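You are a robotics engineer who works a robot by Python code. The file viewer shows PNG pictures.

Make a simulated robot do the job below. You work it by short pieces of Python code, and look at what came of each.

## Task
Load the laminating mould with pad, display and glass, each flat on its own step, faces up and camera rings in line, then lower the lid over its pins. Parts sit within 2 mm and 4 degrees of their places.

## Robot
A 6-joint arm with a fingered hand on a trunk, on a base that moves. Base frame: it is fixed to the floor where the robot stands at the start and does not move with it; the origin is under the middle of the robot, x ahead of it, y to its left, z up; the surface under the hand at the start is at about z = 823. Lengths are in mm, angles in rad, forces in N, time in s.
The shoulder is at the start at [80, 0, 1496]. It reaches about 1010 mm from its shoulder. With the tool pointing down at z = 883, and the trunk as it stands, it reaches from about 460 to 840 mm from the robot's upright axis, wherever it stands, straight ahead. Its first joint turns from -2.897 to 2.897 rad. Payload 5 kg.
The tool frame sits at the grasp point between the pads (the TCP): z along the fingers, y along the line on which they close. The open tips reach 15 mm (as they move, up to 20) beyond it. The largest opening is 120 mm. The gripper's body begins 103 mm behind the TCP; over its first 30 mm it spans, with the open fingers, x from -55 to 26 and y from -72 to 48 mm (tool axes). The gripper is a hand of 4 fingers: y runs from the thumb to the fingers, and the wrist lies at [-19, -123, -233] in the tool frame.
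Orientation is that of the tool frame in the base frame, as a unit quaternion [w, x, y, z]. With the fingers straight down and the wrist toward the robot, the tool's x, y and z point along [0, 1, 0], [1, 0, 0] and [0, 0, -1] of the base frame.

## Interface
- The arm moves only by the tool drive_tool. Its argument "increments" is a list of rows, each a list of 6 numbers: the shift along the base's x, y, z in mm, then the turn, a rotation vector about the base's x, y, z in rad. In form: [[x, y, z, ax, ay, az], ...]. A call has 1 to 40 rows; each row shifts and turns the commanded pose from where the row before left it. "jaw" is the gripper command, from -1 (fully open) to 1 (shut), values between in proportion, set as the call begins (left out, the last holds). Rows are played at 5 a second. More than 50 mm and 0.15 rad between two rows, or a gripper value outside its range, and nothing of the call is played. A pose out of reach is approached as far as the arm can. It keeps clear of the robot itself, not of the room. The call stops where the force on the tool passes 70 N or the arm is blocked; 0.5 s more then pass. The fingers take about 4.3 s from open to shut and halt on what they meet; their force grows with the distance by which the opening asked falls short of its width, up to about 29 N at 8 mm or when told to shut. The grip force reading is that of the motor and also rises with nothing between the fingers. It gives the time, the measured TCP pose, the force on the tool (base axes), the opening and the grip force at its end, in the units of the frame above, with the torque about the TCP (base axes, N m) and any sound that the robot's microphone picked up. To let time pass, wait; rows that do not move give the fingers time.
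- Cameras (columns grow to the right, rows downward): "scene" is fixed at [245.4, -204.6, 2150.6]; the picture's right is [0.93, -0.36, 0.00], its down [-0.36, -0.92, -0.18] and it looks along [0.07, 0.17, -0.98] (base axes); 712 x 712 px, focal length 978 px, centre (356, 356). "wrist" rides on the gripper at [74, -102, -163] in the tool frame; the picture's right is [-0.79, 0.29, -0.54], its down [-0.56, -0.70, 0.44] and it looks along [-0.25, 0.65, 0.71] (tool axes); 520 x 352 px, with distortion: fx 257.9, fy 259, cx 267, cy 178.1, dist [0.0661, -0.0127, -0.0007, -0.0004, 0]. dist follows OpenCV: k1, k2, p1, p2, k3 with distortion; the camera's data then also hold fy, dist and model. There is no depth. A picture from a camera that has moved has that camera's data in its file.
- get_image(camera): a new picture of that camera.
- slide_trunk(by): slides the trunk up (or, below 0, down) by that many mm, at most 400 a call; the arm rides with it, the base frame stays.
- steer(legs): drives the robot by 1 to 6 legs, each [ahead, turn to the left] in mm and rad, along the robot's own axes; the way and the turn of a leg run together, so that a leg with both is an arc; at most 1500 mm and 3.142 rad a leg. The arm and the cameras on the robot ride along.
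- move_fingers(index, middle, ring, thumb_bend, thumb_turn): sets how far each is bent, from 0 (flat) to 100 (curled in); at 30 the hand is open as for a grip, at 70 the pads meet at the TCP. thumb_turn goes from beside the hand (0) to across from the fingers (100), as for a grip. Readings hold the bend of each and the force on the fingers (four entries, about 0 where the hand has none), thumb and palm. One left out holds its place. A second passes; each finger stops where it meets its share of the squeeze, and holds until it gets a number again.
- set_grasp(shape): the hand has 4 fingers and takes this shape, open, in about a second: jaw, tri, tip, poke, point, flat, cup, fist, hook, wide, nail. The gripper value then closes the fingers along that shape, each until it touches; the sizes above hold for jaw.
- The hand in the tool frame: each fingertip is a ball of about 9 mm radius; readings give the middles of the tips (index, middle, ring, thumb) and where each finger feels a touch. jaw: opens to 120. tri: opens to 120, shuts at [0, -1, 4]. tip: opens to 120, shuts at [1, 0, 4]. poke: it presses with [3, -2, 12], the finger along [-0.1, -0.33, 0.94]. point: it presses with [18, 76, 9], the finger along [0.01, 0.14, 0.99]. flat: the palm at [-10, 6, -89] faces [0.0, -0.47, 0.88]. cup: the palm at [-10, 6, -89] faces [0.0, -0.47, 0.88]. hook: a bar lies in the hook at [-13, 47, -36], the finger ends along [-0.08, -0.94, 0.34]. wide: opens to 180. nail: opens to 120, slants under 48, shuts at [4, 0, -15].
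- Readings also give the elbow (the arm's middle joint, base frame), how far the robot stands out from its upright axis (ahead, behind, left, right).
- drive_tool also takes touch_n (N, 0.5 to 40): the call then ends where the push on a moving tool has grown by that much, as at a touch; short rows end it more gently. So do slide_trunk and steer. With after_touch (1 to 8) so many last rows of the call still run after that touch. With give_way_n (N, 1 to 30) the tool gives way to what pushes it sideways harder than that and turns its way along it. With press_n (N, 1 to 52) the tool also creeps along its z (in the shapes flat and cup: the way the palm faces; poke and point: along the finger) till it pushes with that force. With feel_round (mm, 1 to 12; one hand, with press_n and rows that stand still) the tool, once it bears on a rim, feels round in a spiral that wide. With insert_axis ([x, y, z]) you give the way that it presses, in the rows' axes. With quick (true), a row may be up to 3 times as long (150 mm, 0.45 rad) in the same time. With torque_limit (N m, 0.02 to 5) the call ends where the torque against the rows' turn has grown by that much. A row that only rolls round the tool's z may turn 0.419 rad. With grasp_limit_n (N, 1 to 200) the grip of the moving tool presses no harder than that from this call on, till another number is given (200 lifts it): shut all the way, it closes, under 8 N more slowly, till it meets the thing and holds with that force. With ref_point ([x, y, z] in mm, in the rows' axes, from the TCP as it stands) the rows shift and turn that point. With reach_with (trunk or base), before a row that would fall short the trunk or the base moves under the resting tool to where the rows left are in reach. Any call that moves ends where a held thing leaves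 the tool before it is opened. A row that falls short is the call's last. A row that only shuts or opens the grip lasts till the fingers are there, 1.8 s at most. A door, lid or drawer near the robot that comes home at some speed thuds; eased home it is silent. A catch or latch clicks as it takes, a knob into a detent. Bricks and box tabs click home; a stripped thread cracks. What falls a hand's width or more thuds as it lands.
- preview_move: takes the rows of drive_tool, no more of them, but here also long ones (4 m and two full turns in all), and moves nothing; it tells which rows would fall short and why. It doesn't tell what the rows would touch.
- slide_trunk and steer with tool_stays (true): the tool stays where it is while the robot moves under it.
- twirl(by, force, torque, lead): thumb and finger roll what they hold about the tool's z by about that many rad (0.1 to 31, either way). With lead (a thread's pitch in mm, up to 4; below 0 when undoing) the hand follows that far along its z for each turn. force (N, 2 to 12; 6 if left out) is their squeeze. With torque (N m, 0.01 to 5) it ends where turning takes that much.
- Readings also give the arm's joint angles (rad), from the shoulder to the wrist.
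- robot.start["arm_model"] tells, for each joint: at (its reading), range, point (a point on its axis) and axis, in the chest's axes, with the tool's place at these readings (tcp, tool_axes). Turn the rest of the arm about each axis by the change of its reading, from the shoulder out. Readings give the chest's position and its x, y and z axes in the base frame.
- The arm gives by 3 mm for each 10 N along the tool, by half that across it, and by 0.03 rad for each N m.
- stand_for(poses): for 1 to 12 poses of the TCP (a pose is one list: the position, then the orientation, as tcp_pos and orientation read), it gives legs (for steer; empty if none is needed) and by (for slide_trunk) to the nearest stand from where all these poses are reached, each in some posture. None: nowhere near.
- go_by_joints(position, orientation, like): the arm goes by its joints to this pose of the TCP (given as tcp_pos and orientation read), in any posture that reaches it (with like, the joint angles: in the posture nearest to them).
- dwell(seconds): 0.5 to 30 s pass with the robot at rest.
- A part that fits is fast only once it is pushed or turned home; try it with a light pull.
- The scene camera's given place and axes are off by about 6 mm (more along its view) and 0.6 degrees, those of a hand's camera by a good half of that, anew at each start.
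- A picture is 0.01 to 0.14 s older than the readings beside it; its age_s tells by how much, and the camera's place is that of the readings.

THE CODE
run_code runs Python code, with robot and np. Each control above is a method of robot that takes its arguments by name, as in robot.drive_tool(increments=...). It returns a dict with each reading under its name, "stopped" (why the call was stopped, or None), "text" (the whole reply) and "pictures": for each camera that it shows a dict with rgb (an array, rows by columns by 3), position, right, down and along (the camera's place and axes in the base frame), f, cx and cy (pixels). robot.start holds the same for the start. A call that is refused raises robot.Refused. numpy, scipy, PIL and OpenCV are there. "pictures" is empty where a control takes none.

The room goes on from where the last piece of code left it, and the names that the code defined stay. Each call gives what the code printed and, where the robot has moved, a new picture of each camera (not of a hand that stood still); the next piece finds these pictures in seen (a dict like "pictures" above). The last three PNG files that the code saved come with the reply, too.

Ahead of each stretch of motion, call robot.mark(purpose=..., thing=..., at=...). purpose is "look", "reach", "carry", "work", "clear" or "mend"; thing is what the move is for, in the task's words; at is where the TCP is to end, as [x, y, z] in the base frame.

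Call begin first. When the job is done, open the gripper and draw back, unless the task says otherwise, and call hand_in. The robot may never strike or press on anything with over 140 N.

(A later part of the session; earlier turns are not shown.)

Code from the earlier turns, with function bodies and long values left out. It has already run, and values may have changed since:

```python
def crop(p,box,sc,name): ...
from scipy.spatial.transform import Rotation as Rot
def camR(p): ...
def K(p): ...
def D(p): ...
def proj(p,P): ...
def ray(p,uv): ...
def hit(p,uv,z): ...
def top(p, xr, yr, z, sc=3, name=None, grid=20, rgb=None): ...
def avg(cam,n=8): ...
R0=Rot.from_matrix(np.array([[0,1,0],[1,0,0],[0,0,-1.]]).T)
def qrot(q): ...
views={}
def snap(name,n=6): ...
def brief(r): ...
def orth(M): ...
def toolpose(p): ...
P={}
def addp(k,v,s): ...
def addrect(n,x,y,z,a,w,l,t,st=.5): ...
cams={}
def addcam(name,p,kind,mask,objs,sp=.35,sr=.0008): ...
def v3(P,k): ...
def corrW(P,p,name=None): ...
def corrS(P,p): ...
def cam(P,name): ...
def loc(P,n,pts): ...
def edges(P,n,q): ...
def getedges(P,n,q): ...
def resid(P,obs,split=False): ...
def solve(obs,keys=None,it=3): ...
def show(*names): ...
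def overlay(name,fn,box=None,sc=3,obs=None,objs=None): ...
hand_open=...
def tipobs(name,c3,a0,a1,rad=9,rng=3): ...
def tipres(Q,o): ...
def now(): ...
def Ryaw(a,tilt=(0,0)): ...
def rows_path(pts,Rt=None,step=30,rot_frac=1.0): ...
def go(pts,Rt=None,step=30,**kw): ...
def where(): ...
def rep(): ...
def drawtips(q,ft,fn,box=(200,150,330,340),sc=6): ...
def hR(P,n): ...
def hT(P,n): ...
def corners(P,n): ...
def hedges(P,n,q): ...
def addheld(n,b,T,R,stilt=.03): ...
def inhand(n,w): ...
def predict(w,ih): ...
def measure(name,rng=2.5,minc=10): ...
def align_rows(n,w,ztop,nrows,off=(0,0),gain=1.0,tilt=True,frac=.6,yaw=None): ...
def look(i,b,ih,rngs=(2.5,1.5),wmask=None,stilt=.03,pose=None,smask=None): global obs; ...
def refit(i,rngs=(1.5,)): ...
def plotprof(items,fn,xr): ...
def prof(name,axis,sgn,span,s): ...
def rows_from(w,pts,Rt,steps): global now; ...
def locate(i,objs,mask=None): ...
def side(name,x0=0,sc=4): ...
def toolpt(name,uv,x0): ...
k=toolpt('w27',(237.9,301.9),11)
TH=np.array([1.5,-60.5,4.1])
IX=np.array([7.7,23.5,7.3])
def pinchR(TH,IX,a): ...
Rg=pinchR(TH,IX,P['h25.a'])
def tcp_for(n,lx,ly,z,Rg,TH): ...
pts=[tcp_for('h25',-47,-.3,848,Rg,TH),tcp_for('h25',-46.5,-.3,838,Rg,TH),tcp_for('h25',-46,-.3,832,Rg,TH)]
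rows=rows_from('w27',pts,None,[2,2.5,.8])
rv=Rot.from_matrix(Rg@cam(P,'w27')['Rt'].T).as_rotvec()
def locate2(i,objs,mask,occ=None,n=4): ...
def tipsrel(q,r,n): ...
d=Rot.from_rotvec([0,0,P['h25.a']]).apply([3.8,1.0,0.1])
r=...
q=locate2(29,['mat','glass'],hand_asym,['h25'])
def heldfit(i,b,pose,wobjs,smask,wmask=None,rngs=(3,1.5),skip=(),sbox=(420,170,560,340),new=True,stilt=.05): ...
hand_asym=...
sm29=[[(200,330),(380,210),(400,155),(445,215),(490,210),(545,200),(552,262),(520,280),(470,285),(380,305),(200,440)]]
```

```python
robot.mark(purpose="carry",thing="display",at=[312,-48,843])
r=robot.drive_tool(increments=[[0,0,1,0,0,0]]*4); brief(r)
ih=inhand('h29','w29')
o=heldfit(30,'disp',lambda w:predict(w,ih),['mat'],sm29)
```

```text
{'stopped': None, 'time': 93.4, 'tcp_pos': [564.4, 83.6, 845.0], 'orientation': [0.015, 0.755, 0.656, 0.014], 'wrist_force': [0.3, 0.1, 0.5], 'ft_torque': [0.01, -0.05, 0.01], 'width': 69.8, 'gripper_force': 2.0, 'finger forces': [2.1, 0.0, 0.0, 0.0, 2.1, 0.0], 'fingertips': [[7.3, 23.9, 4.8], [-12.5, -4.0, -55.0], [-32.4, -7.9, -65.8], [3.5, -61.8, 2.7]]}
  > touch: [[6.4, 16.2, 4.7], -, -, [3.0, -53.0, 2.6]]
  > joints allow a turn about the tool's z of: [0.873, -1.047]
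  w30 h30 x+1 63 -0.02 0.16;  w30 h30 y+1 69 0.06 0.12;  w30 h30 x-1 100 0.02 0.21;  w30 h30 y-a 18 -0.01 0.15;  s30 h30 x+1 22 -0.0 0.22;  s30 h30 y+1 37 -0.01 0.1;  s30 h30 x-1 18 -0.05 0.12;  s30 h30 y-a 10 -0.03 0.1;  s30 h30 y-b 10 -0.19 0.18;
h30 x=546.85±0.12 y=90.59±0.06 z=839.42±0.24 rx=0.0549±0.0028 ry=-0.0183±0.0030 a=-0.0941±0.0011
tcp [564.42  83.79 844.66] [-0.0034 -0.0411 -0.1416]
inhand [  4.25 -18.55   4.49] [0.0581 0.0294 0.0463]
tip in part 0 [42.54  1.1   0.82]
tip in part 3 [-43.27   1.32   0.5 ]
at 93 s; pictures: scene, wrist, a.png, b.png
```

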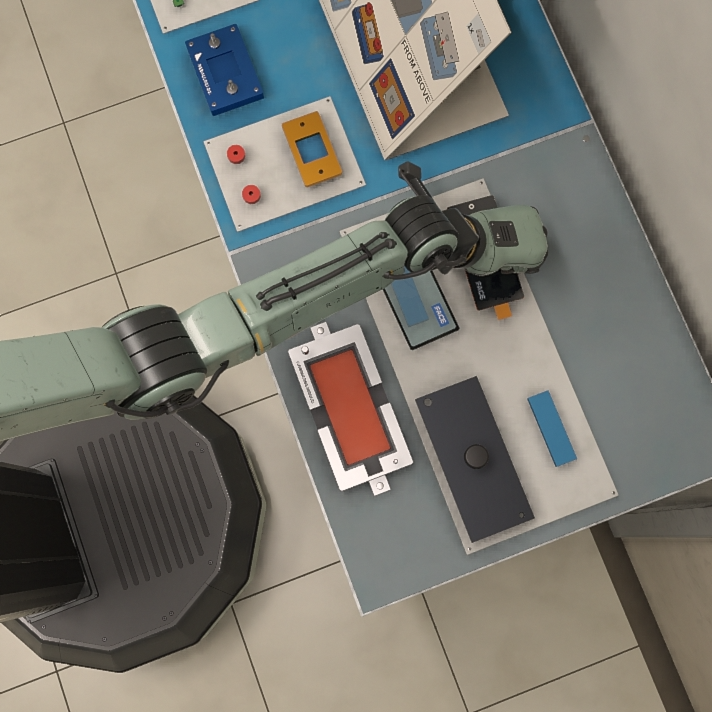

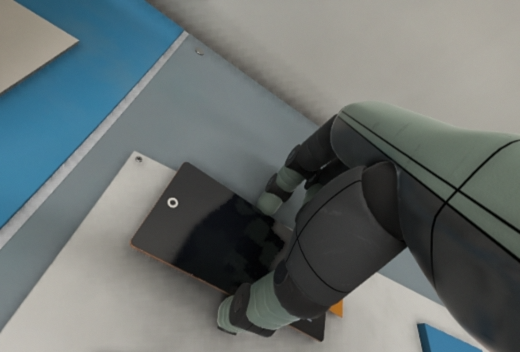

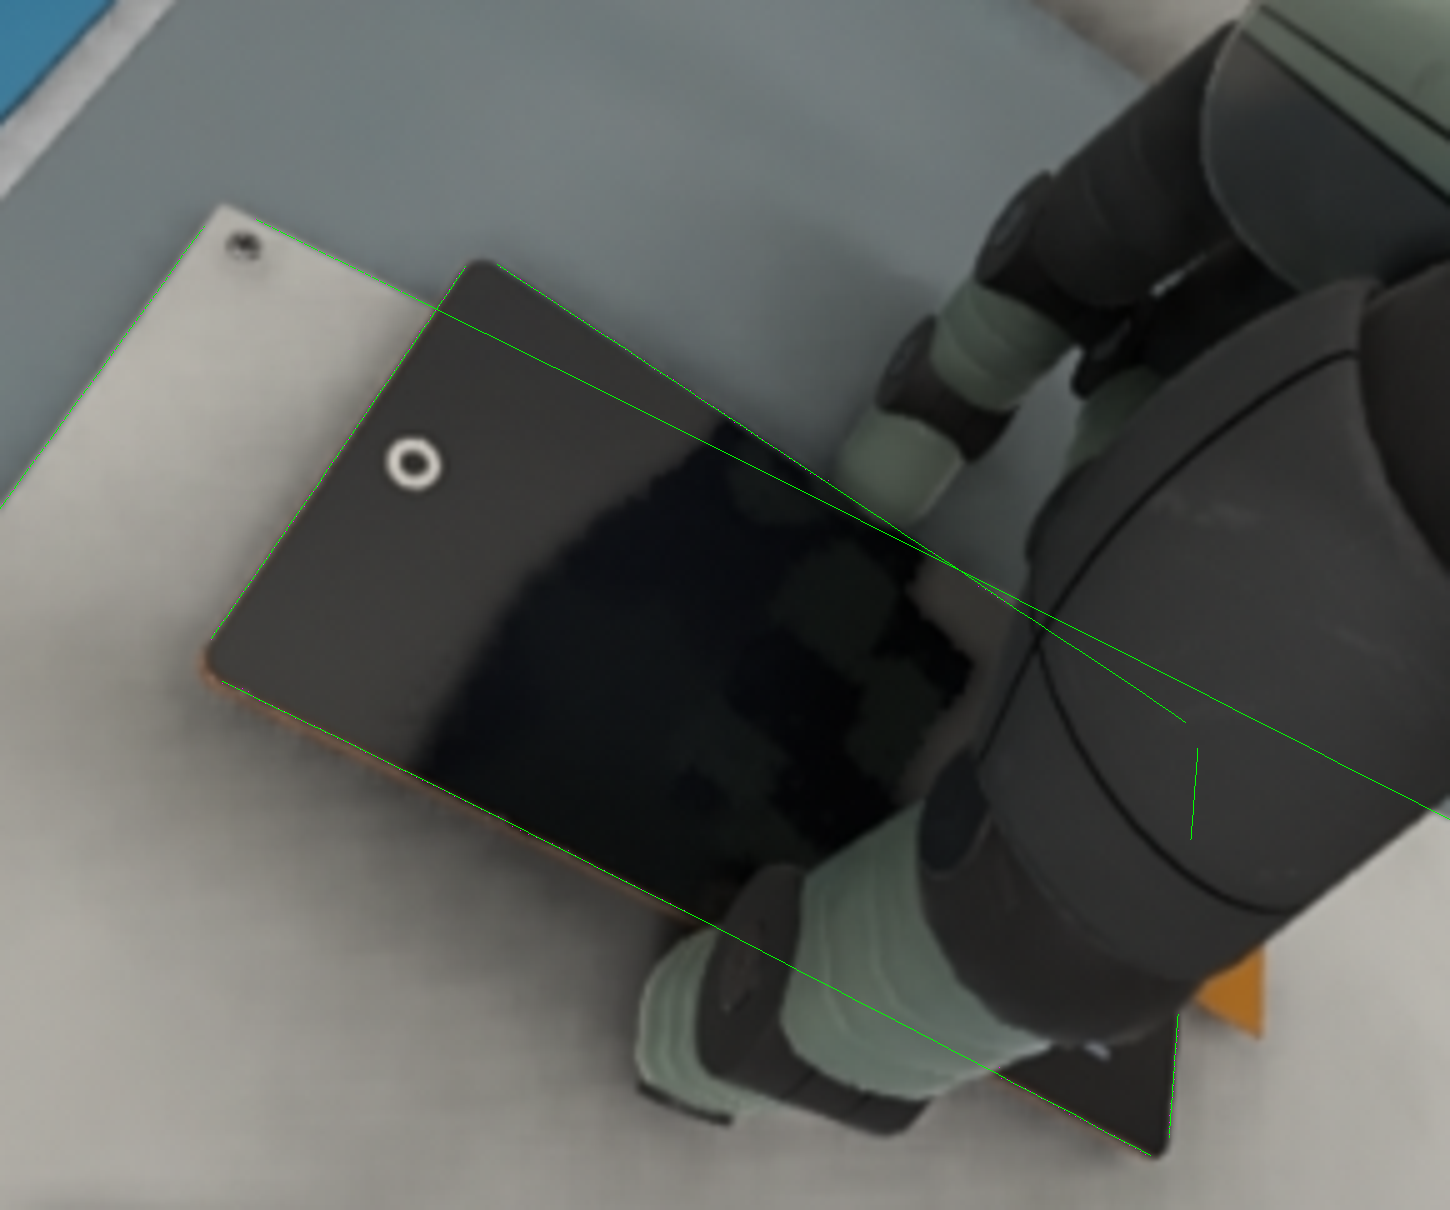

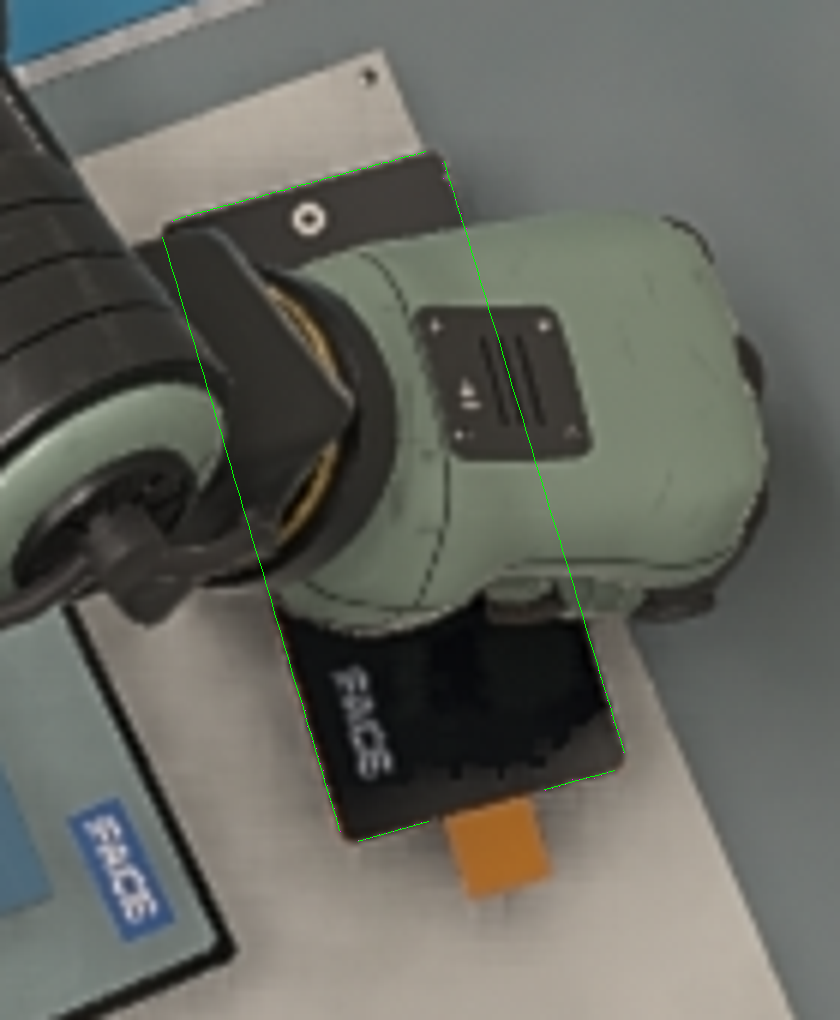

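```python
robot.mark(purpose="mend",thing="display",at=[564,81.6,841])
r=robot.drive_tool(increments=[[0,0,-1.15,0,0,0]]*3); brief(r)
r=robot.move_fingers(index=55); brief(r); print(r['bend'])
o=heldfit(31,'disp',(hT(P,'h29')-[0,0,.6],Rot.from_rotvec([0,0,-.08]).as_matrix()),['mat'],sm29)
```

```text
{'stopped': None, 'time': 94.5, 'tcp_pos': [564.6, 84.3, 842.4], 'orientation': [0.015, 0.755, 0.656, 0.014], 'wrist_force': [-0.1, -0.5, -0.4], 'ft_torque': [0.01, -0.01, 0.01], 'width': 69.8, 'gripper_force': 2.1, 'finger forces': [2.3, 0.0, 0.0, 0.1, 2.1, 0.0], 'fingertips': [[7.3, 23.9, 4.8], [-12.5, -4.0, -55.0], [-32.4, -7.9, -65.8], [3.5, -61.8, 2.7]]}
  > touch: [[7.7, 16.1, 4.4], -, -, [2.4, -53.5, 3.2]]
  > joints allow a turn about the tool's z of: [0.873, -1.047]
{'stopped': None, 'time': 95.7, 'tcp_pos': [564.6, 84.3, 842.5], 'orientation': [0.015, 0.755, 0.656, 0.014], 'wrist_force': [-0.2, -0.4, 0.2], 'ft_torque': [0.01, 0.02, 0.01], 'width': 73.1, 'gripper_force': 0.1, 'finger forces': [0.0, 0.0, 0.0, 0.0, 0.1, 0.0], 'fingertips': [[7.6, 27.7, 5.0], [-12.5, -4.0, -55.0], [-32.4, -7.9, -65.8], [-1.0, -59.7, 3.7]]}
  > mean force: [0.08, -0.04, 0.14]
[57.0, 93.0, 95.0, 38.0, 100.0]
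  w31 h31 x+1 55 -0.03 0.13;  w31 h31 y+1 68 0.09 0.14;  w31 h31 x-1 42 0.02 0.34;  w31 h31 y-a 19 -0.02 0.08;  s31 h31 x+1 22 0.13 0.25;  s31 h31 y+1 34 -0.03 0.13;  s31 h31 x-1 19 -0.14 0.11;  s31 h31 y-a 10 -0.15 0.08;  s31 h31 y-b 10 -0.17 0.11;
h31 x=549.45±0.13 y=89.05±0.06 z=835.69±0.25 rx=-0.0004±0.0029 ry=-0.0147±0.0032 a=-0.0786±0.0011
tcp [564.89  83.92 841.4 ] [-0.003  -0.0398 -0.1413]
inhand [  2.9  -16.22   5.06] [0.0026 0.0252 0.0627]
tip in part 0 [44.11  1.94  1.16]
tip in part 3 [-43.66  -1.17   0.27]
at 96 s; pictures: scene, wrist, a.png, b.png
```

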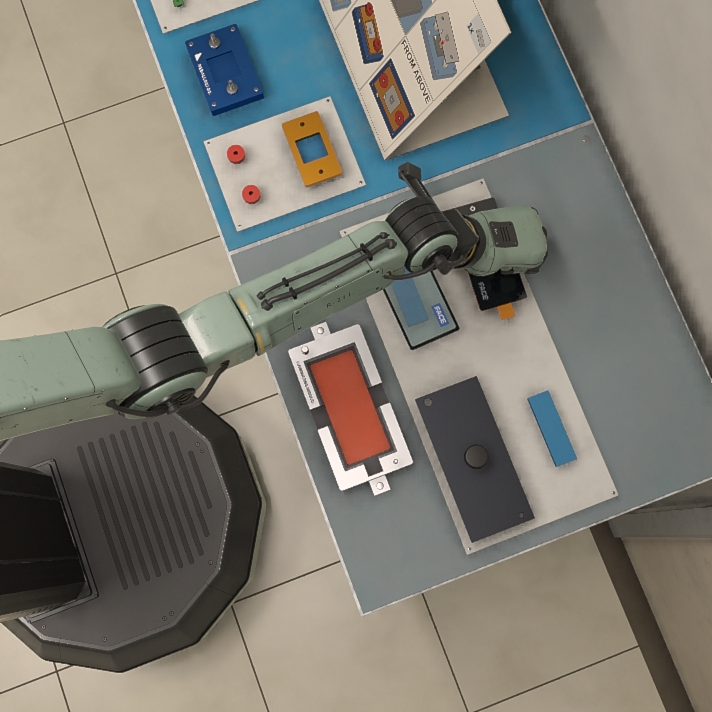

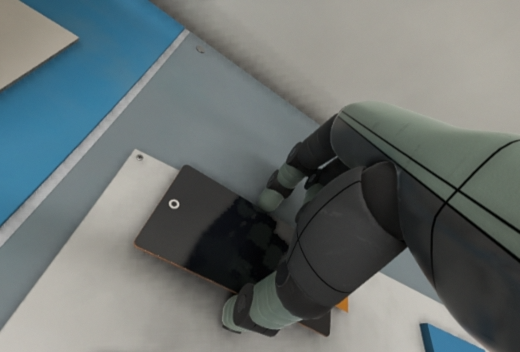

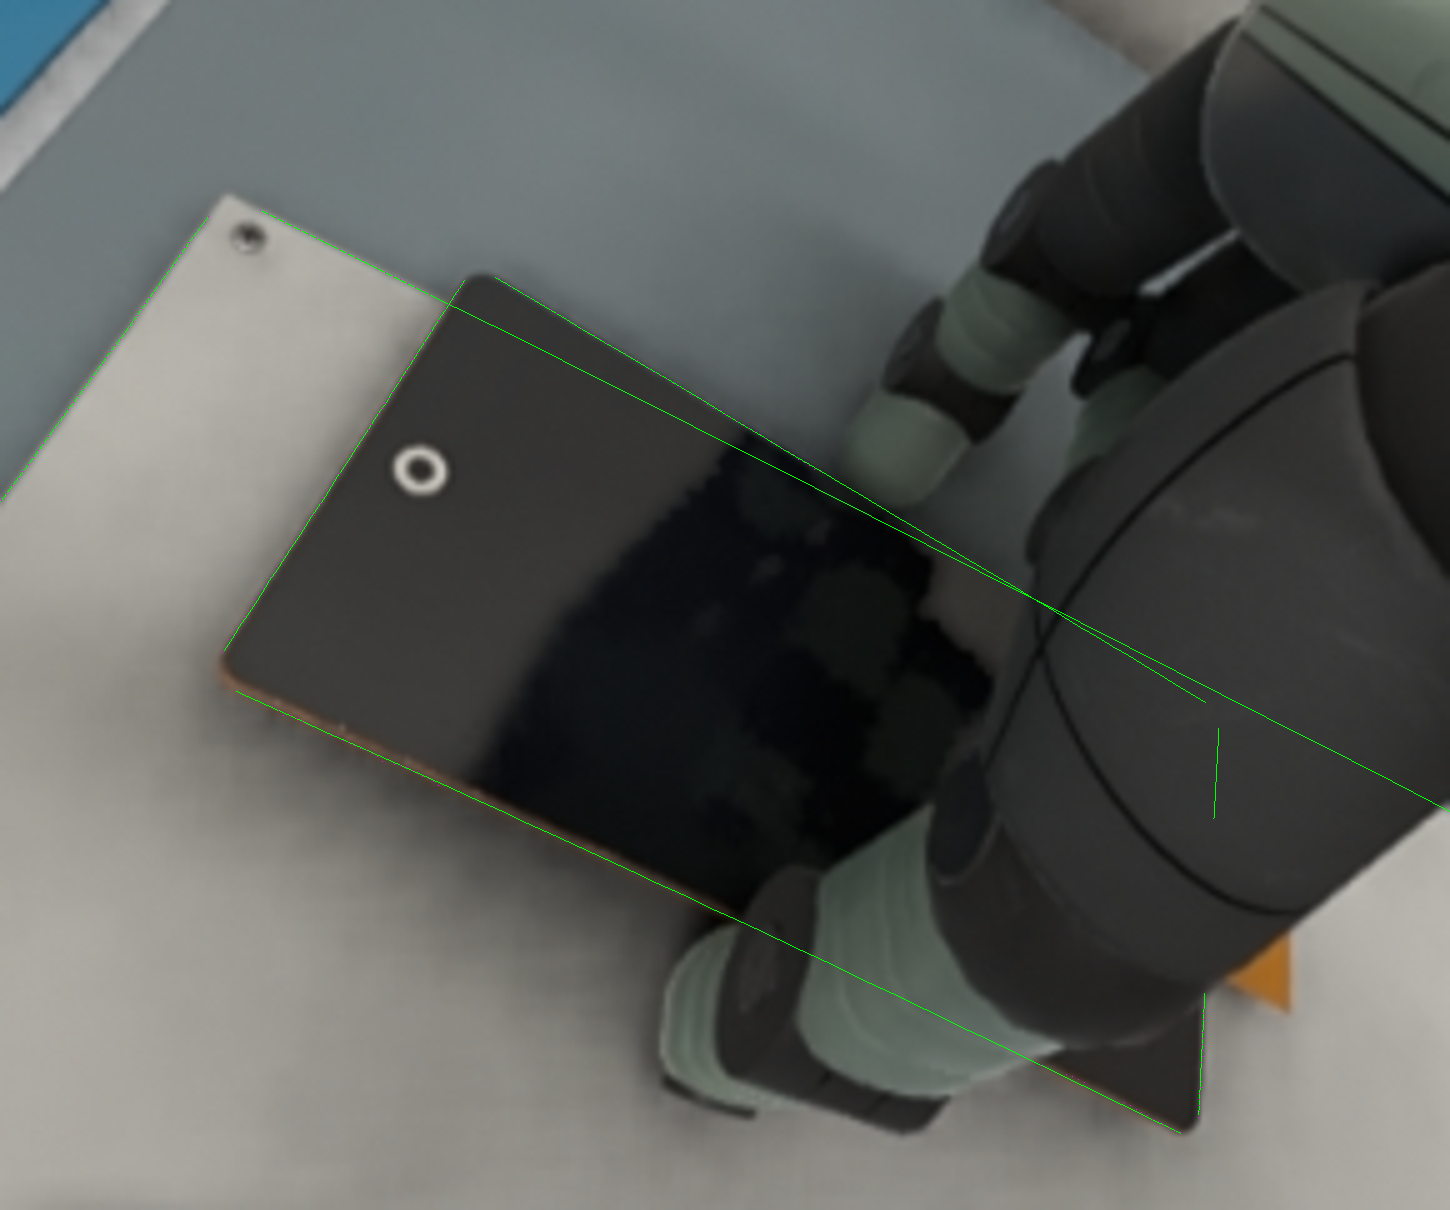

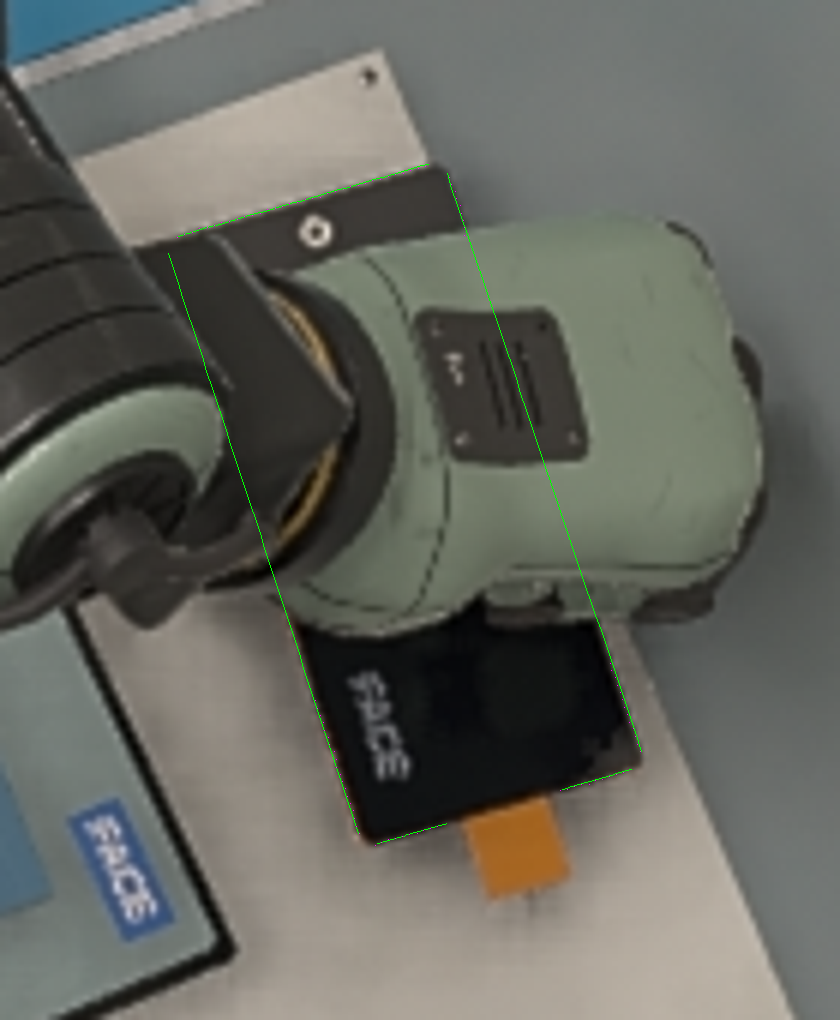

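```python
q=cam(P,'w31'); ref=[float(x) for x in q['Rt']@[0,-60,3.7]]
Ra=Rot.from_rotvec([0,0,P['h31.a']]); d=Ra.apply([-.8,-3.0,-.15]); w=Ra.apply([0,.012,0])
r=robot.drive_tool(increments=[[*map(float,d/2),*map(float,w/2)]]*2,ref_point=ref,grasp_limit_n=5); brief(r)
for i in range(2):
    r=robot.move_fingers(index=63); brief(r); print(r['bend'])
    if r['finger forces'][0]>2.2: break
o=heldfit(32,'disp',(hT(P,'h31')+[-3,.7,0],Rot.from_rotvec([0,0,-.088]).as_matrix()),['mat'],sm29)
```

```text
{'stopped': None, 'time': 96.4, 'tcp_pos': [563.6, 81.9, 842.9], 'orientation': [0.009, 0.755, 0.655, 0.009], 'wrist_force': [0.3, 0.2, -0.2], 'ft_torque': [-0.01, -0.01, -0.02], 'width': 76.7, 'gripper_force': 0.1, 'finger forces': [0.0, 0.1, 0.0, 0.1, 0.1, 0.1], 'fingertips': [[7.6, 30.9, 4.9], [-12.5, -4.0, -55.0], [-32.4, -7.9, -65.8], [-1.0, -59.7, 3.7]]}
  > joints allow a turn about the tool's z of: [0.698, -1.047]
{'stopped': None, 'time': 97.4, 'tcp_pos': [563.4, 81.9, 842.7], 'orientation': [0.008, 0.755, 0.655, 0.009], 'wrist_force': [-0.2, -0.5, 0.2], 'ft_torque': [0.01, 0.04, -0.03], 'width': 72.5, 'gripper_force': 0.1, 'finger forces': [0.2, 0.0, 0.0, 0.1, 0.1, 0.0], 'fingertips': [[7.8, 26.7, 4.4], [-12.5, -4.0, -55.0], [-32.4, -7.9, -65.8], [-1.0, -59.7, 3.7]]}
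  > mean force: [-0.1, 0.12, 0.1]
[58.0, 93.0, 95.0, 38.0, 100.0]
{'stopped': None, 'time': 98.5, 'tcp_pos': [563.4, 81.9, 842.8], 'orientation': [0.008, 0.755, 0.655, 0.009], 'wrist_force': [-0.5, 0.6, 0.2], 'ft_torque': [-0.03, 0.01, 0.01], 'width': 71.5, 'gripper_force': 0.8, 'finger forces': [0.8, 0.1, 0.0, 0.0, 0.5, 0.0], 'fingertips': [[8.8, 25.3, 4.7], [-12.5, -4.0, -55.0], [-32.4, -7.9, -65.8], [-1.5, -60.7, 4.3]]}
  > mean force: [0.05, -0.06, 0.43]
  > touch: [[8.2, 17.0, 6.0], -, -, [0.4, -51.4, 4.4]]
[59.0, 93.0, 95.0, 36.0, 100.0]
  w32 h32 x+1 63 0.0 0.27;  w32 h32 y+1 69 0.06 0.09;  w32 h32 x-1 94 0.01 0.15;  w32 h32 y-a 16 -0.05 0.1;  s32 h32 x+1 21 -0.05 0.18;  s32 h32 y+1 34 0.01 0.1;  s32 h32 x-1 22 0.01 0.34;  s32 h32 y-a 10 -0.11 0.08;  s32 h32 y-b 10 -0.19 0.16;
h32 x=548.34±0.12 y=89.32±0.06 z=835.47±0.25 rx=0.0036±0.0028 ry=0.0068±0.0031 a=-0.0635±0.0010
tcp [564.02  81.73 840.72] [ 0.0009 -0.0245 -0.1419]
inhand [  5.29 -16.71   4.86] [0.0013 0.0315 0.0784]
tip in part 0 [42.13  0.22  1.49]
tip in part 3 [-44.38  -3.32  -0.83]
at 99 s; pictures: scene, wrist, a.png, b.png
```

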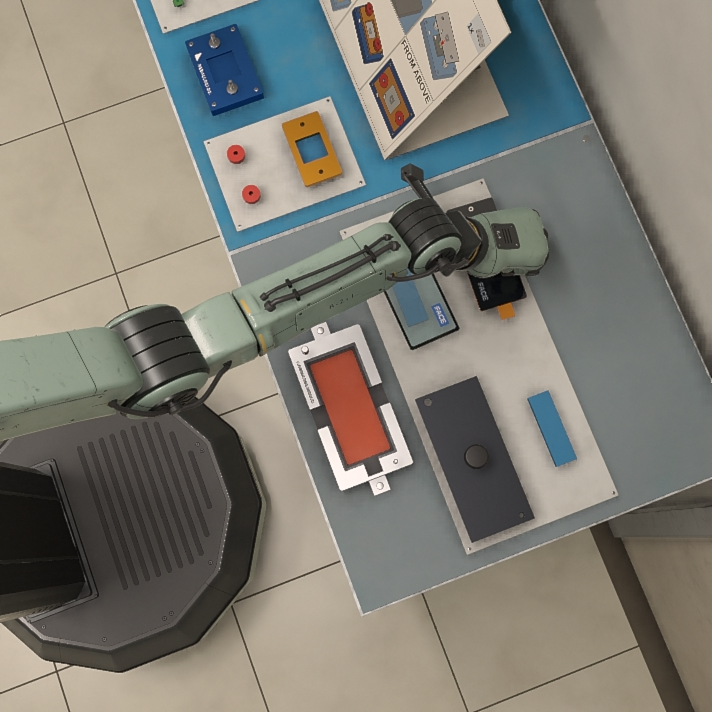

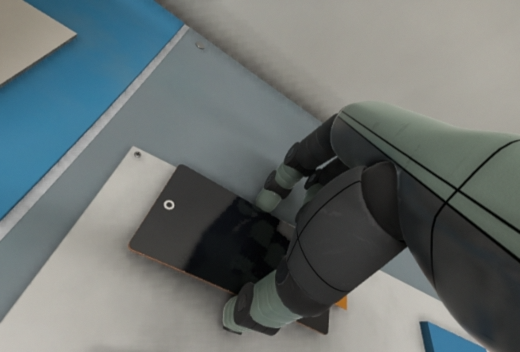

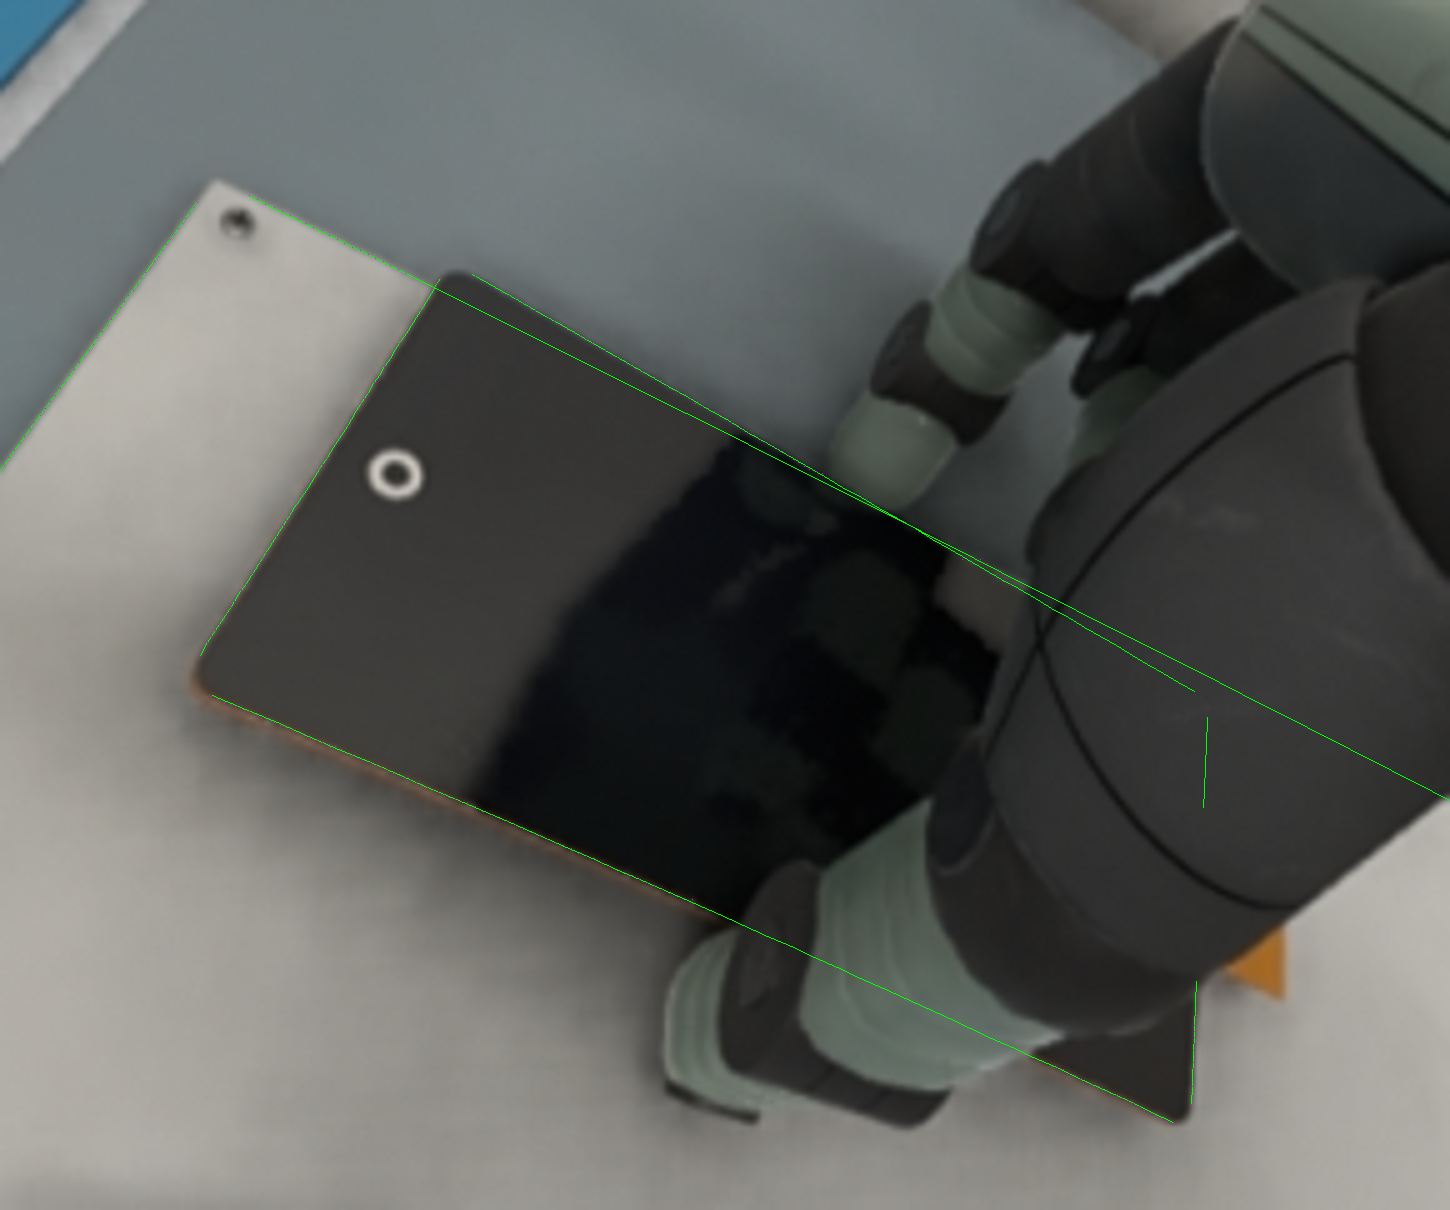

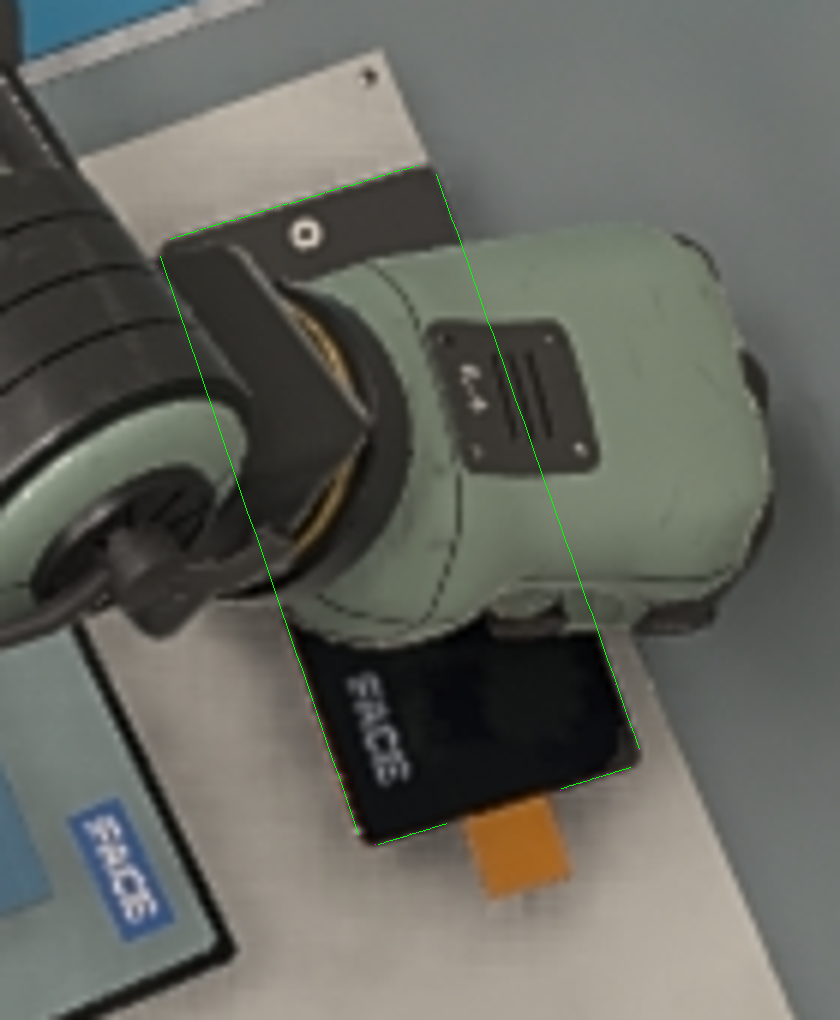

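```python
r=robot.move_fingers(index=57); brief(r)
q=cam(P,'w32'); ref=[float(x) for x in q['Rt']@[0,-60,3.7]]
d=Ra.apply([0,0,-.2]); w=Ra.apply([0,.03,0])
r=robot.drive_tool(increments=[[*map(float,d/2),*map(float,w/2)]]*2,ref_point=ref,grasp_limit_n=8); brief(r)
for i in range(3):
    r=robot.move_fingers(index=63); brief(r); print(r['bend'])
    if r['finger forces'][0]>2.0: break
o=heldfit(33,'disp',(hT(P,'h32')+[-1,0,0],Rot.from_rotvec([0,0,-.07]).as_matrix()),['mat'],sm29,rngs=(4,2,1.5))
```

```text
{'stopped': None, 'time': 99.5, 'tcp_pos': [563.3, 81.9, 842.7], 'orientation': [0.008, 0.755, 0.655, 0.009], 'wrist_force': [-1.2, -1.0, -0.3], 'ft_torque': [0.0, 0.02, 0.01], 'width': 74.0, 'gripper_force': 0.0, 'finger forces': [0.0, 0.1, 0.0, 0.0, 0.1, 0.0], 'fingertips': [[9.1, 28.4, 4.7], [-12.5, -4.0, -55.0], [-32.4, -7.9, -65.8], [-3.1, -60.3, 3.3]]}
  > mean force: [-0.15, -0.09, 0.22]
{'stopped': None, 'time': 100.2, 'tcp_pos': [563.9, 81.7, 838.9], 'orientation': [0.0, 0.755, 0.656, -0.001], 'wrist_force': [0.2, 0.1, 0.0], 'ft_torque': [0.02, 0.02, 0.01], 'width': 74.2, 'gripper_force': 0.2, 'finger forces': [0.0, 0.1, 0.0, 0.1, 0.2, 0.1], 'fingertips': [[8.0, 29.5, 4.3], [-12.5, -4.0, -55.0], [-32.4, -7.9, -65.8], [-2.7, -58.5, 3.1]]}
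  > joints allow a turn about the tool's z of: [0.698, -0.873]
{'stopped': None, 'time': 101.5, 'tcp_pos': [564.2, 80.1, 839.4], 'orientation': [0.001, 0.755, 0.656, 0.0], 'wrist_force': [0.2, 0.0, 0.1], 'ft_torque': [0.0, 0.0, -0.01], 'width': 72.1, 'gripper_force': 0.7, 'finger forces': [0.8, 0.0, 0.0, 0.1, 0.3, 0.1], 'fingertips': [[7.9, 26.1, 6.5], [-12.5, -4.0, -55.0], [-32.4, -7.9, -65.8], [-4.9, -59.7, 3.0]]}
  > mean force: [0.23, -0.18, 0.23]
  > touch: [[6.9, 22.2, 10.8], -, -, [-3.7, -51.6, 2.4]]
[58.0, 93.0, 95.0, 37.0, 100.0]
{'stopped': None, 'time': 102.8, 'tcp_pos': [564.2, 80.1, 839.8], 'orientation': [0.001, 0.755, 0.656, 0.0], 'wrist_force': [0.1, -0.3, 2.4], 'ft_torque': [-0.02, -0.02, -0.02], 'width': 72.2, 'gripper_force': 0.8, 'finger forces': [2.0, 0.0, 0.0, 0.1, 0.3, 0.1], 'fingertips': [[8.0, 24.0, 6.0], [-12.5, -4.0, -55.0], [-32.4, -7.9, -65.8], [-6.1, -61.6, 2.6]]}
  > mean force: [0.61, 0.06, 1.14]
  > touch: [[7.8, 22.9, 13.0], -, -, [-4.7, -52.0, 3.4]]
[59.0, 93.0, 95.0, 37.0, 100.0]
{'stopped': None, 'time': 104.3, 'tcp_pos': [564.3, 80.0, 839.7], 'orientation': [0.001, 0.755, 0.656, 0.0], 'wrist_force': [0.9, -0.8, 2.1], 'ft_torque': [0.02, -0.07, 0.01], 'width': 70.0, 'gripper_force': 3.2, 'finger forces': [4.4, 0.0, 0.0, 0.0, 2.1, 0.0], 'fingertips': [[8.2, 23.6, 5.9], [-12.5, -4.0, -55.0], [-32.4, -7.9, -65.8], [-8.6, -60.2, 2.3]]}
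  > mean force: [0.83, -0.14, 1.72]
  > touch: [[7.5, 20.2, 10.2], -, -, [-7.2, -50.8, 4.6]]
[60.0, 93.0, 95.0, 38.0, 100.0]
  w33 h33 x+1 33 0.12 0.65;  w33 h33 y+1 37 -0.13 0.77;  w33 h33 x-1 7 0.08 0.6;  s33 h33 x+1 9 -0.26 0.6;  s33 h33 y+1 17 0.38 0.79;  s33 h33 x-1 4 -0.09 0.74;  s33 h33 y-a 6 0.0 0.6;  s33 h33 y-b 9 0.47 0.44;
h33 x=548.18±0.28 y=88.19±0.10 z=836.10±0.65 rx=0.0072±0.0069 ry=0.1498±0.0112 a=-0.0772±0.0029
tcp [565.03  81.71 838.53] [ 1.000e-03 -1.000e-04 -1.411e-01]
inhand [  4.05 -17.59   2.43] [-0.0101  0.1498  0.0637]
tip in part 0 [41.42  1.52  2.76]
tip in part 3 [-42.86  -9.89  -6.4 ]
at 104 s; pictures: scene, wrist, a.png, b.png
```

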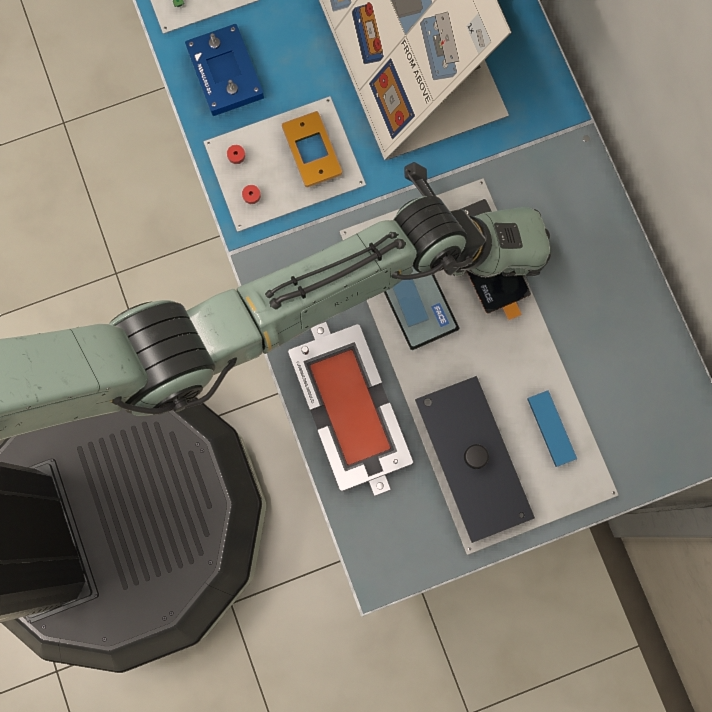

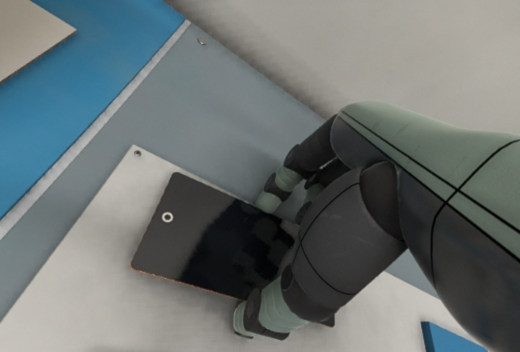

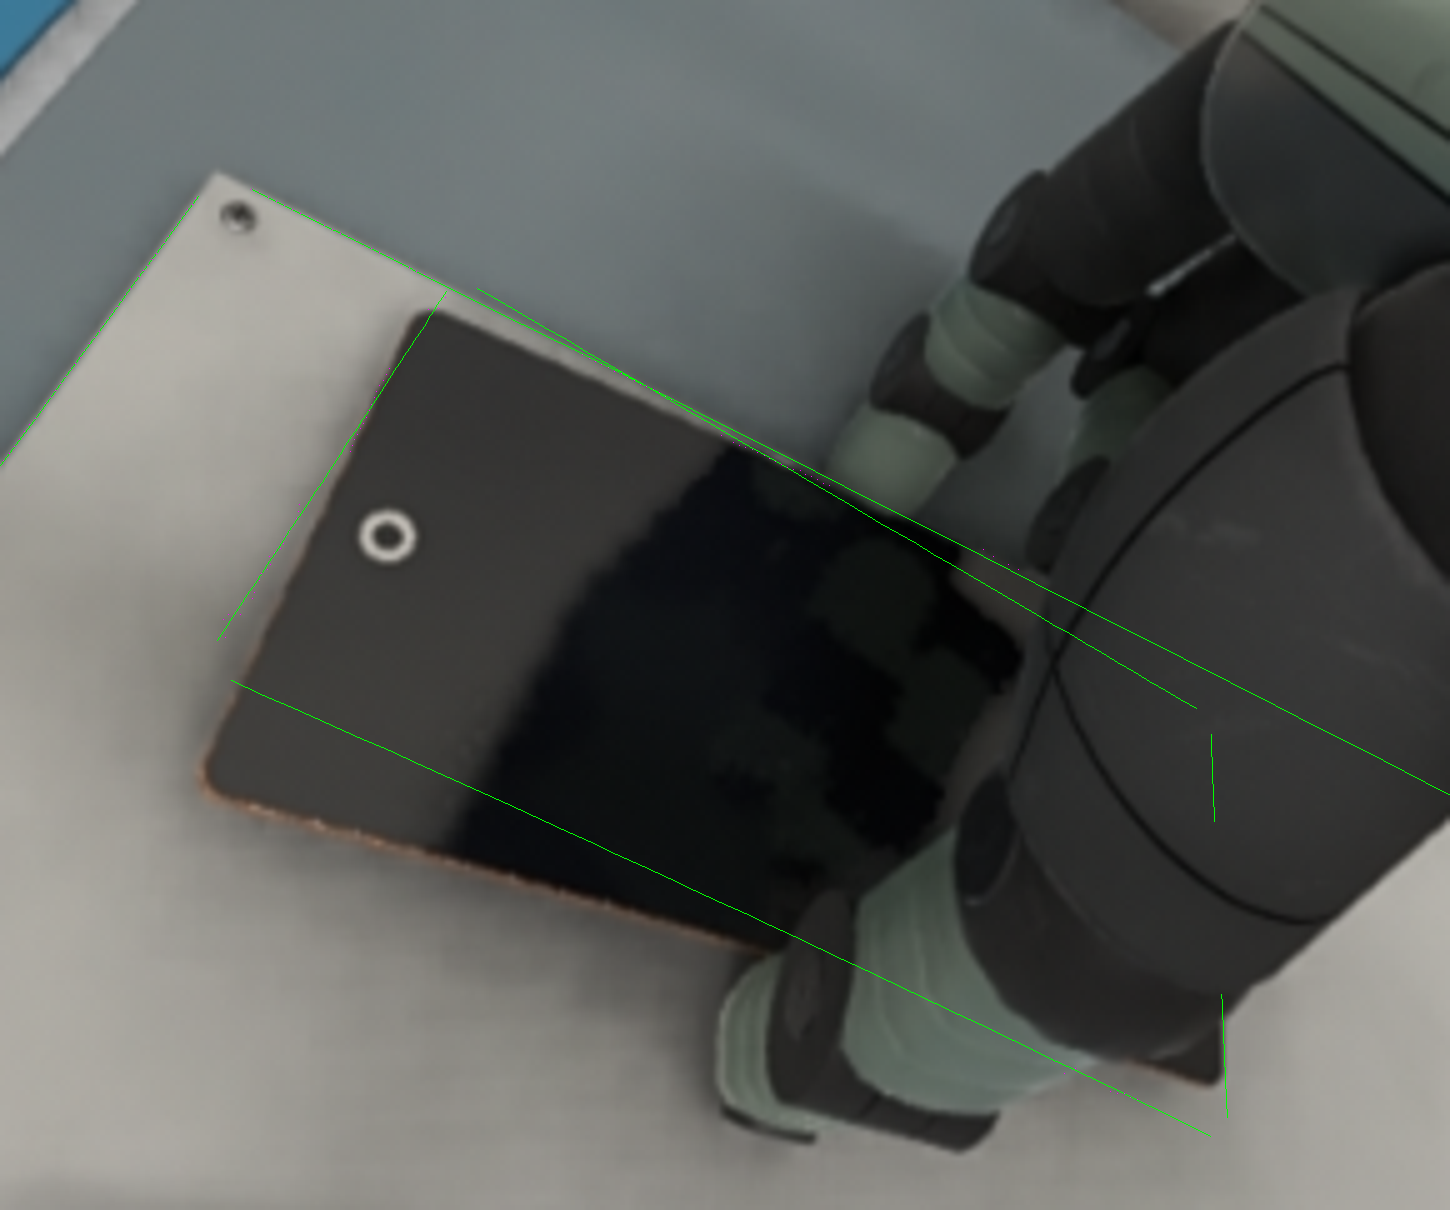

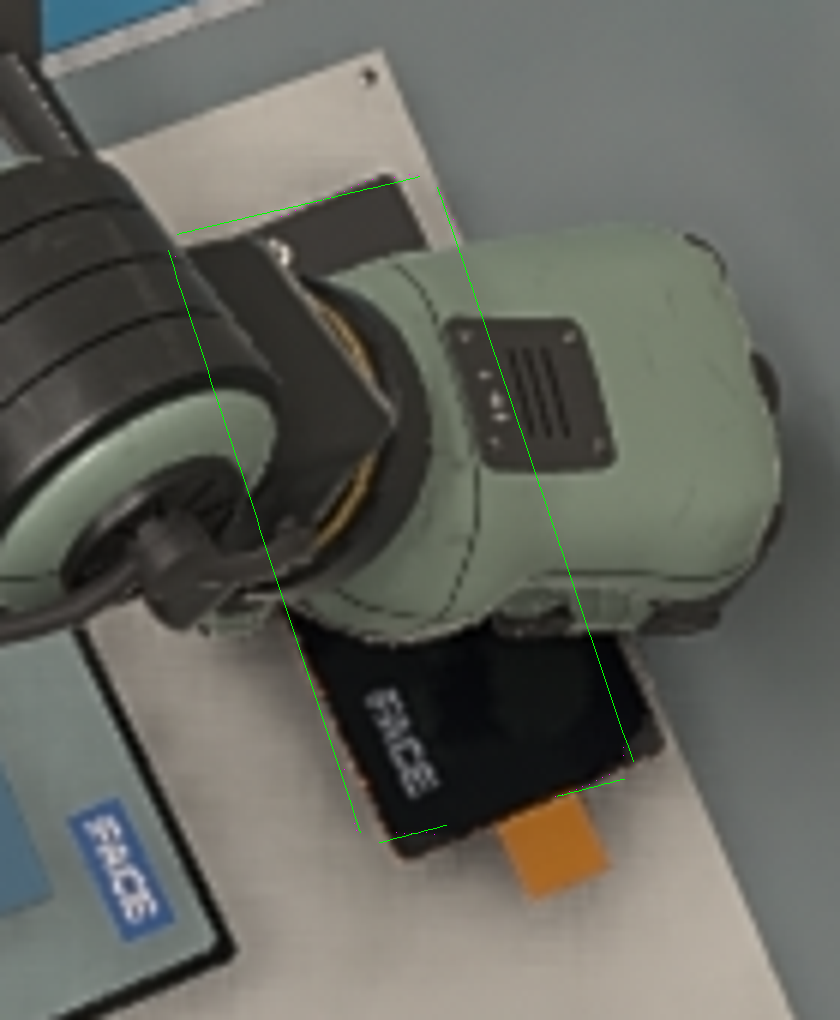

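```python
o=heldfit(33,'disp',(np.array([547.5,85.5,835.7]),Rot.from_rotvec([0,0,.06]).as_matrix()),['mat'],sm29,rngs=(5,4,2,1.5),new=False,stilt=.02)
print(r['bend'])
```

```text
w33 h33 x+1 66 0.0 0.18;  w33 h33 y+1 73 -0.0 0.16;  w33 h33 x-1 76 -0.0 0.17;  w33 h33 y-a 9 0.01 0.29;  s33 h33 x+1 21 0.03 0.12;  s33 h33 y+1 30 0.07 0.43;  s33 h33 x-1 22 0.02 0.16;  s33 h33 y-a 10 -0.07 0.17;  s33 h33 y-b 10 0.03 0.24;
h33 x=546.79±0.12 y=86.70±0.06 z=836.12±0.25 rx=0.0022±0.0027 ry=0.0086±0.0038 a=0.0435±0.0010
tcp [564.17  81.5  839.71] [ 1.000e-03 -1.000e-04 -1.411e-01]
inhand [  2.7  -17.95   3.6 ] [0.0007 0.0088 0.1846]
tip in part 0 [41.87 -2.22 -1.94]
tip in part 3 [-43.62  -3.35   0.92]
[60.0, 93.0, 95.0, 38.0, 100.0]
at 104 s; pictures: a.png, b.png
```

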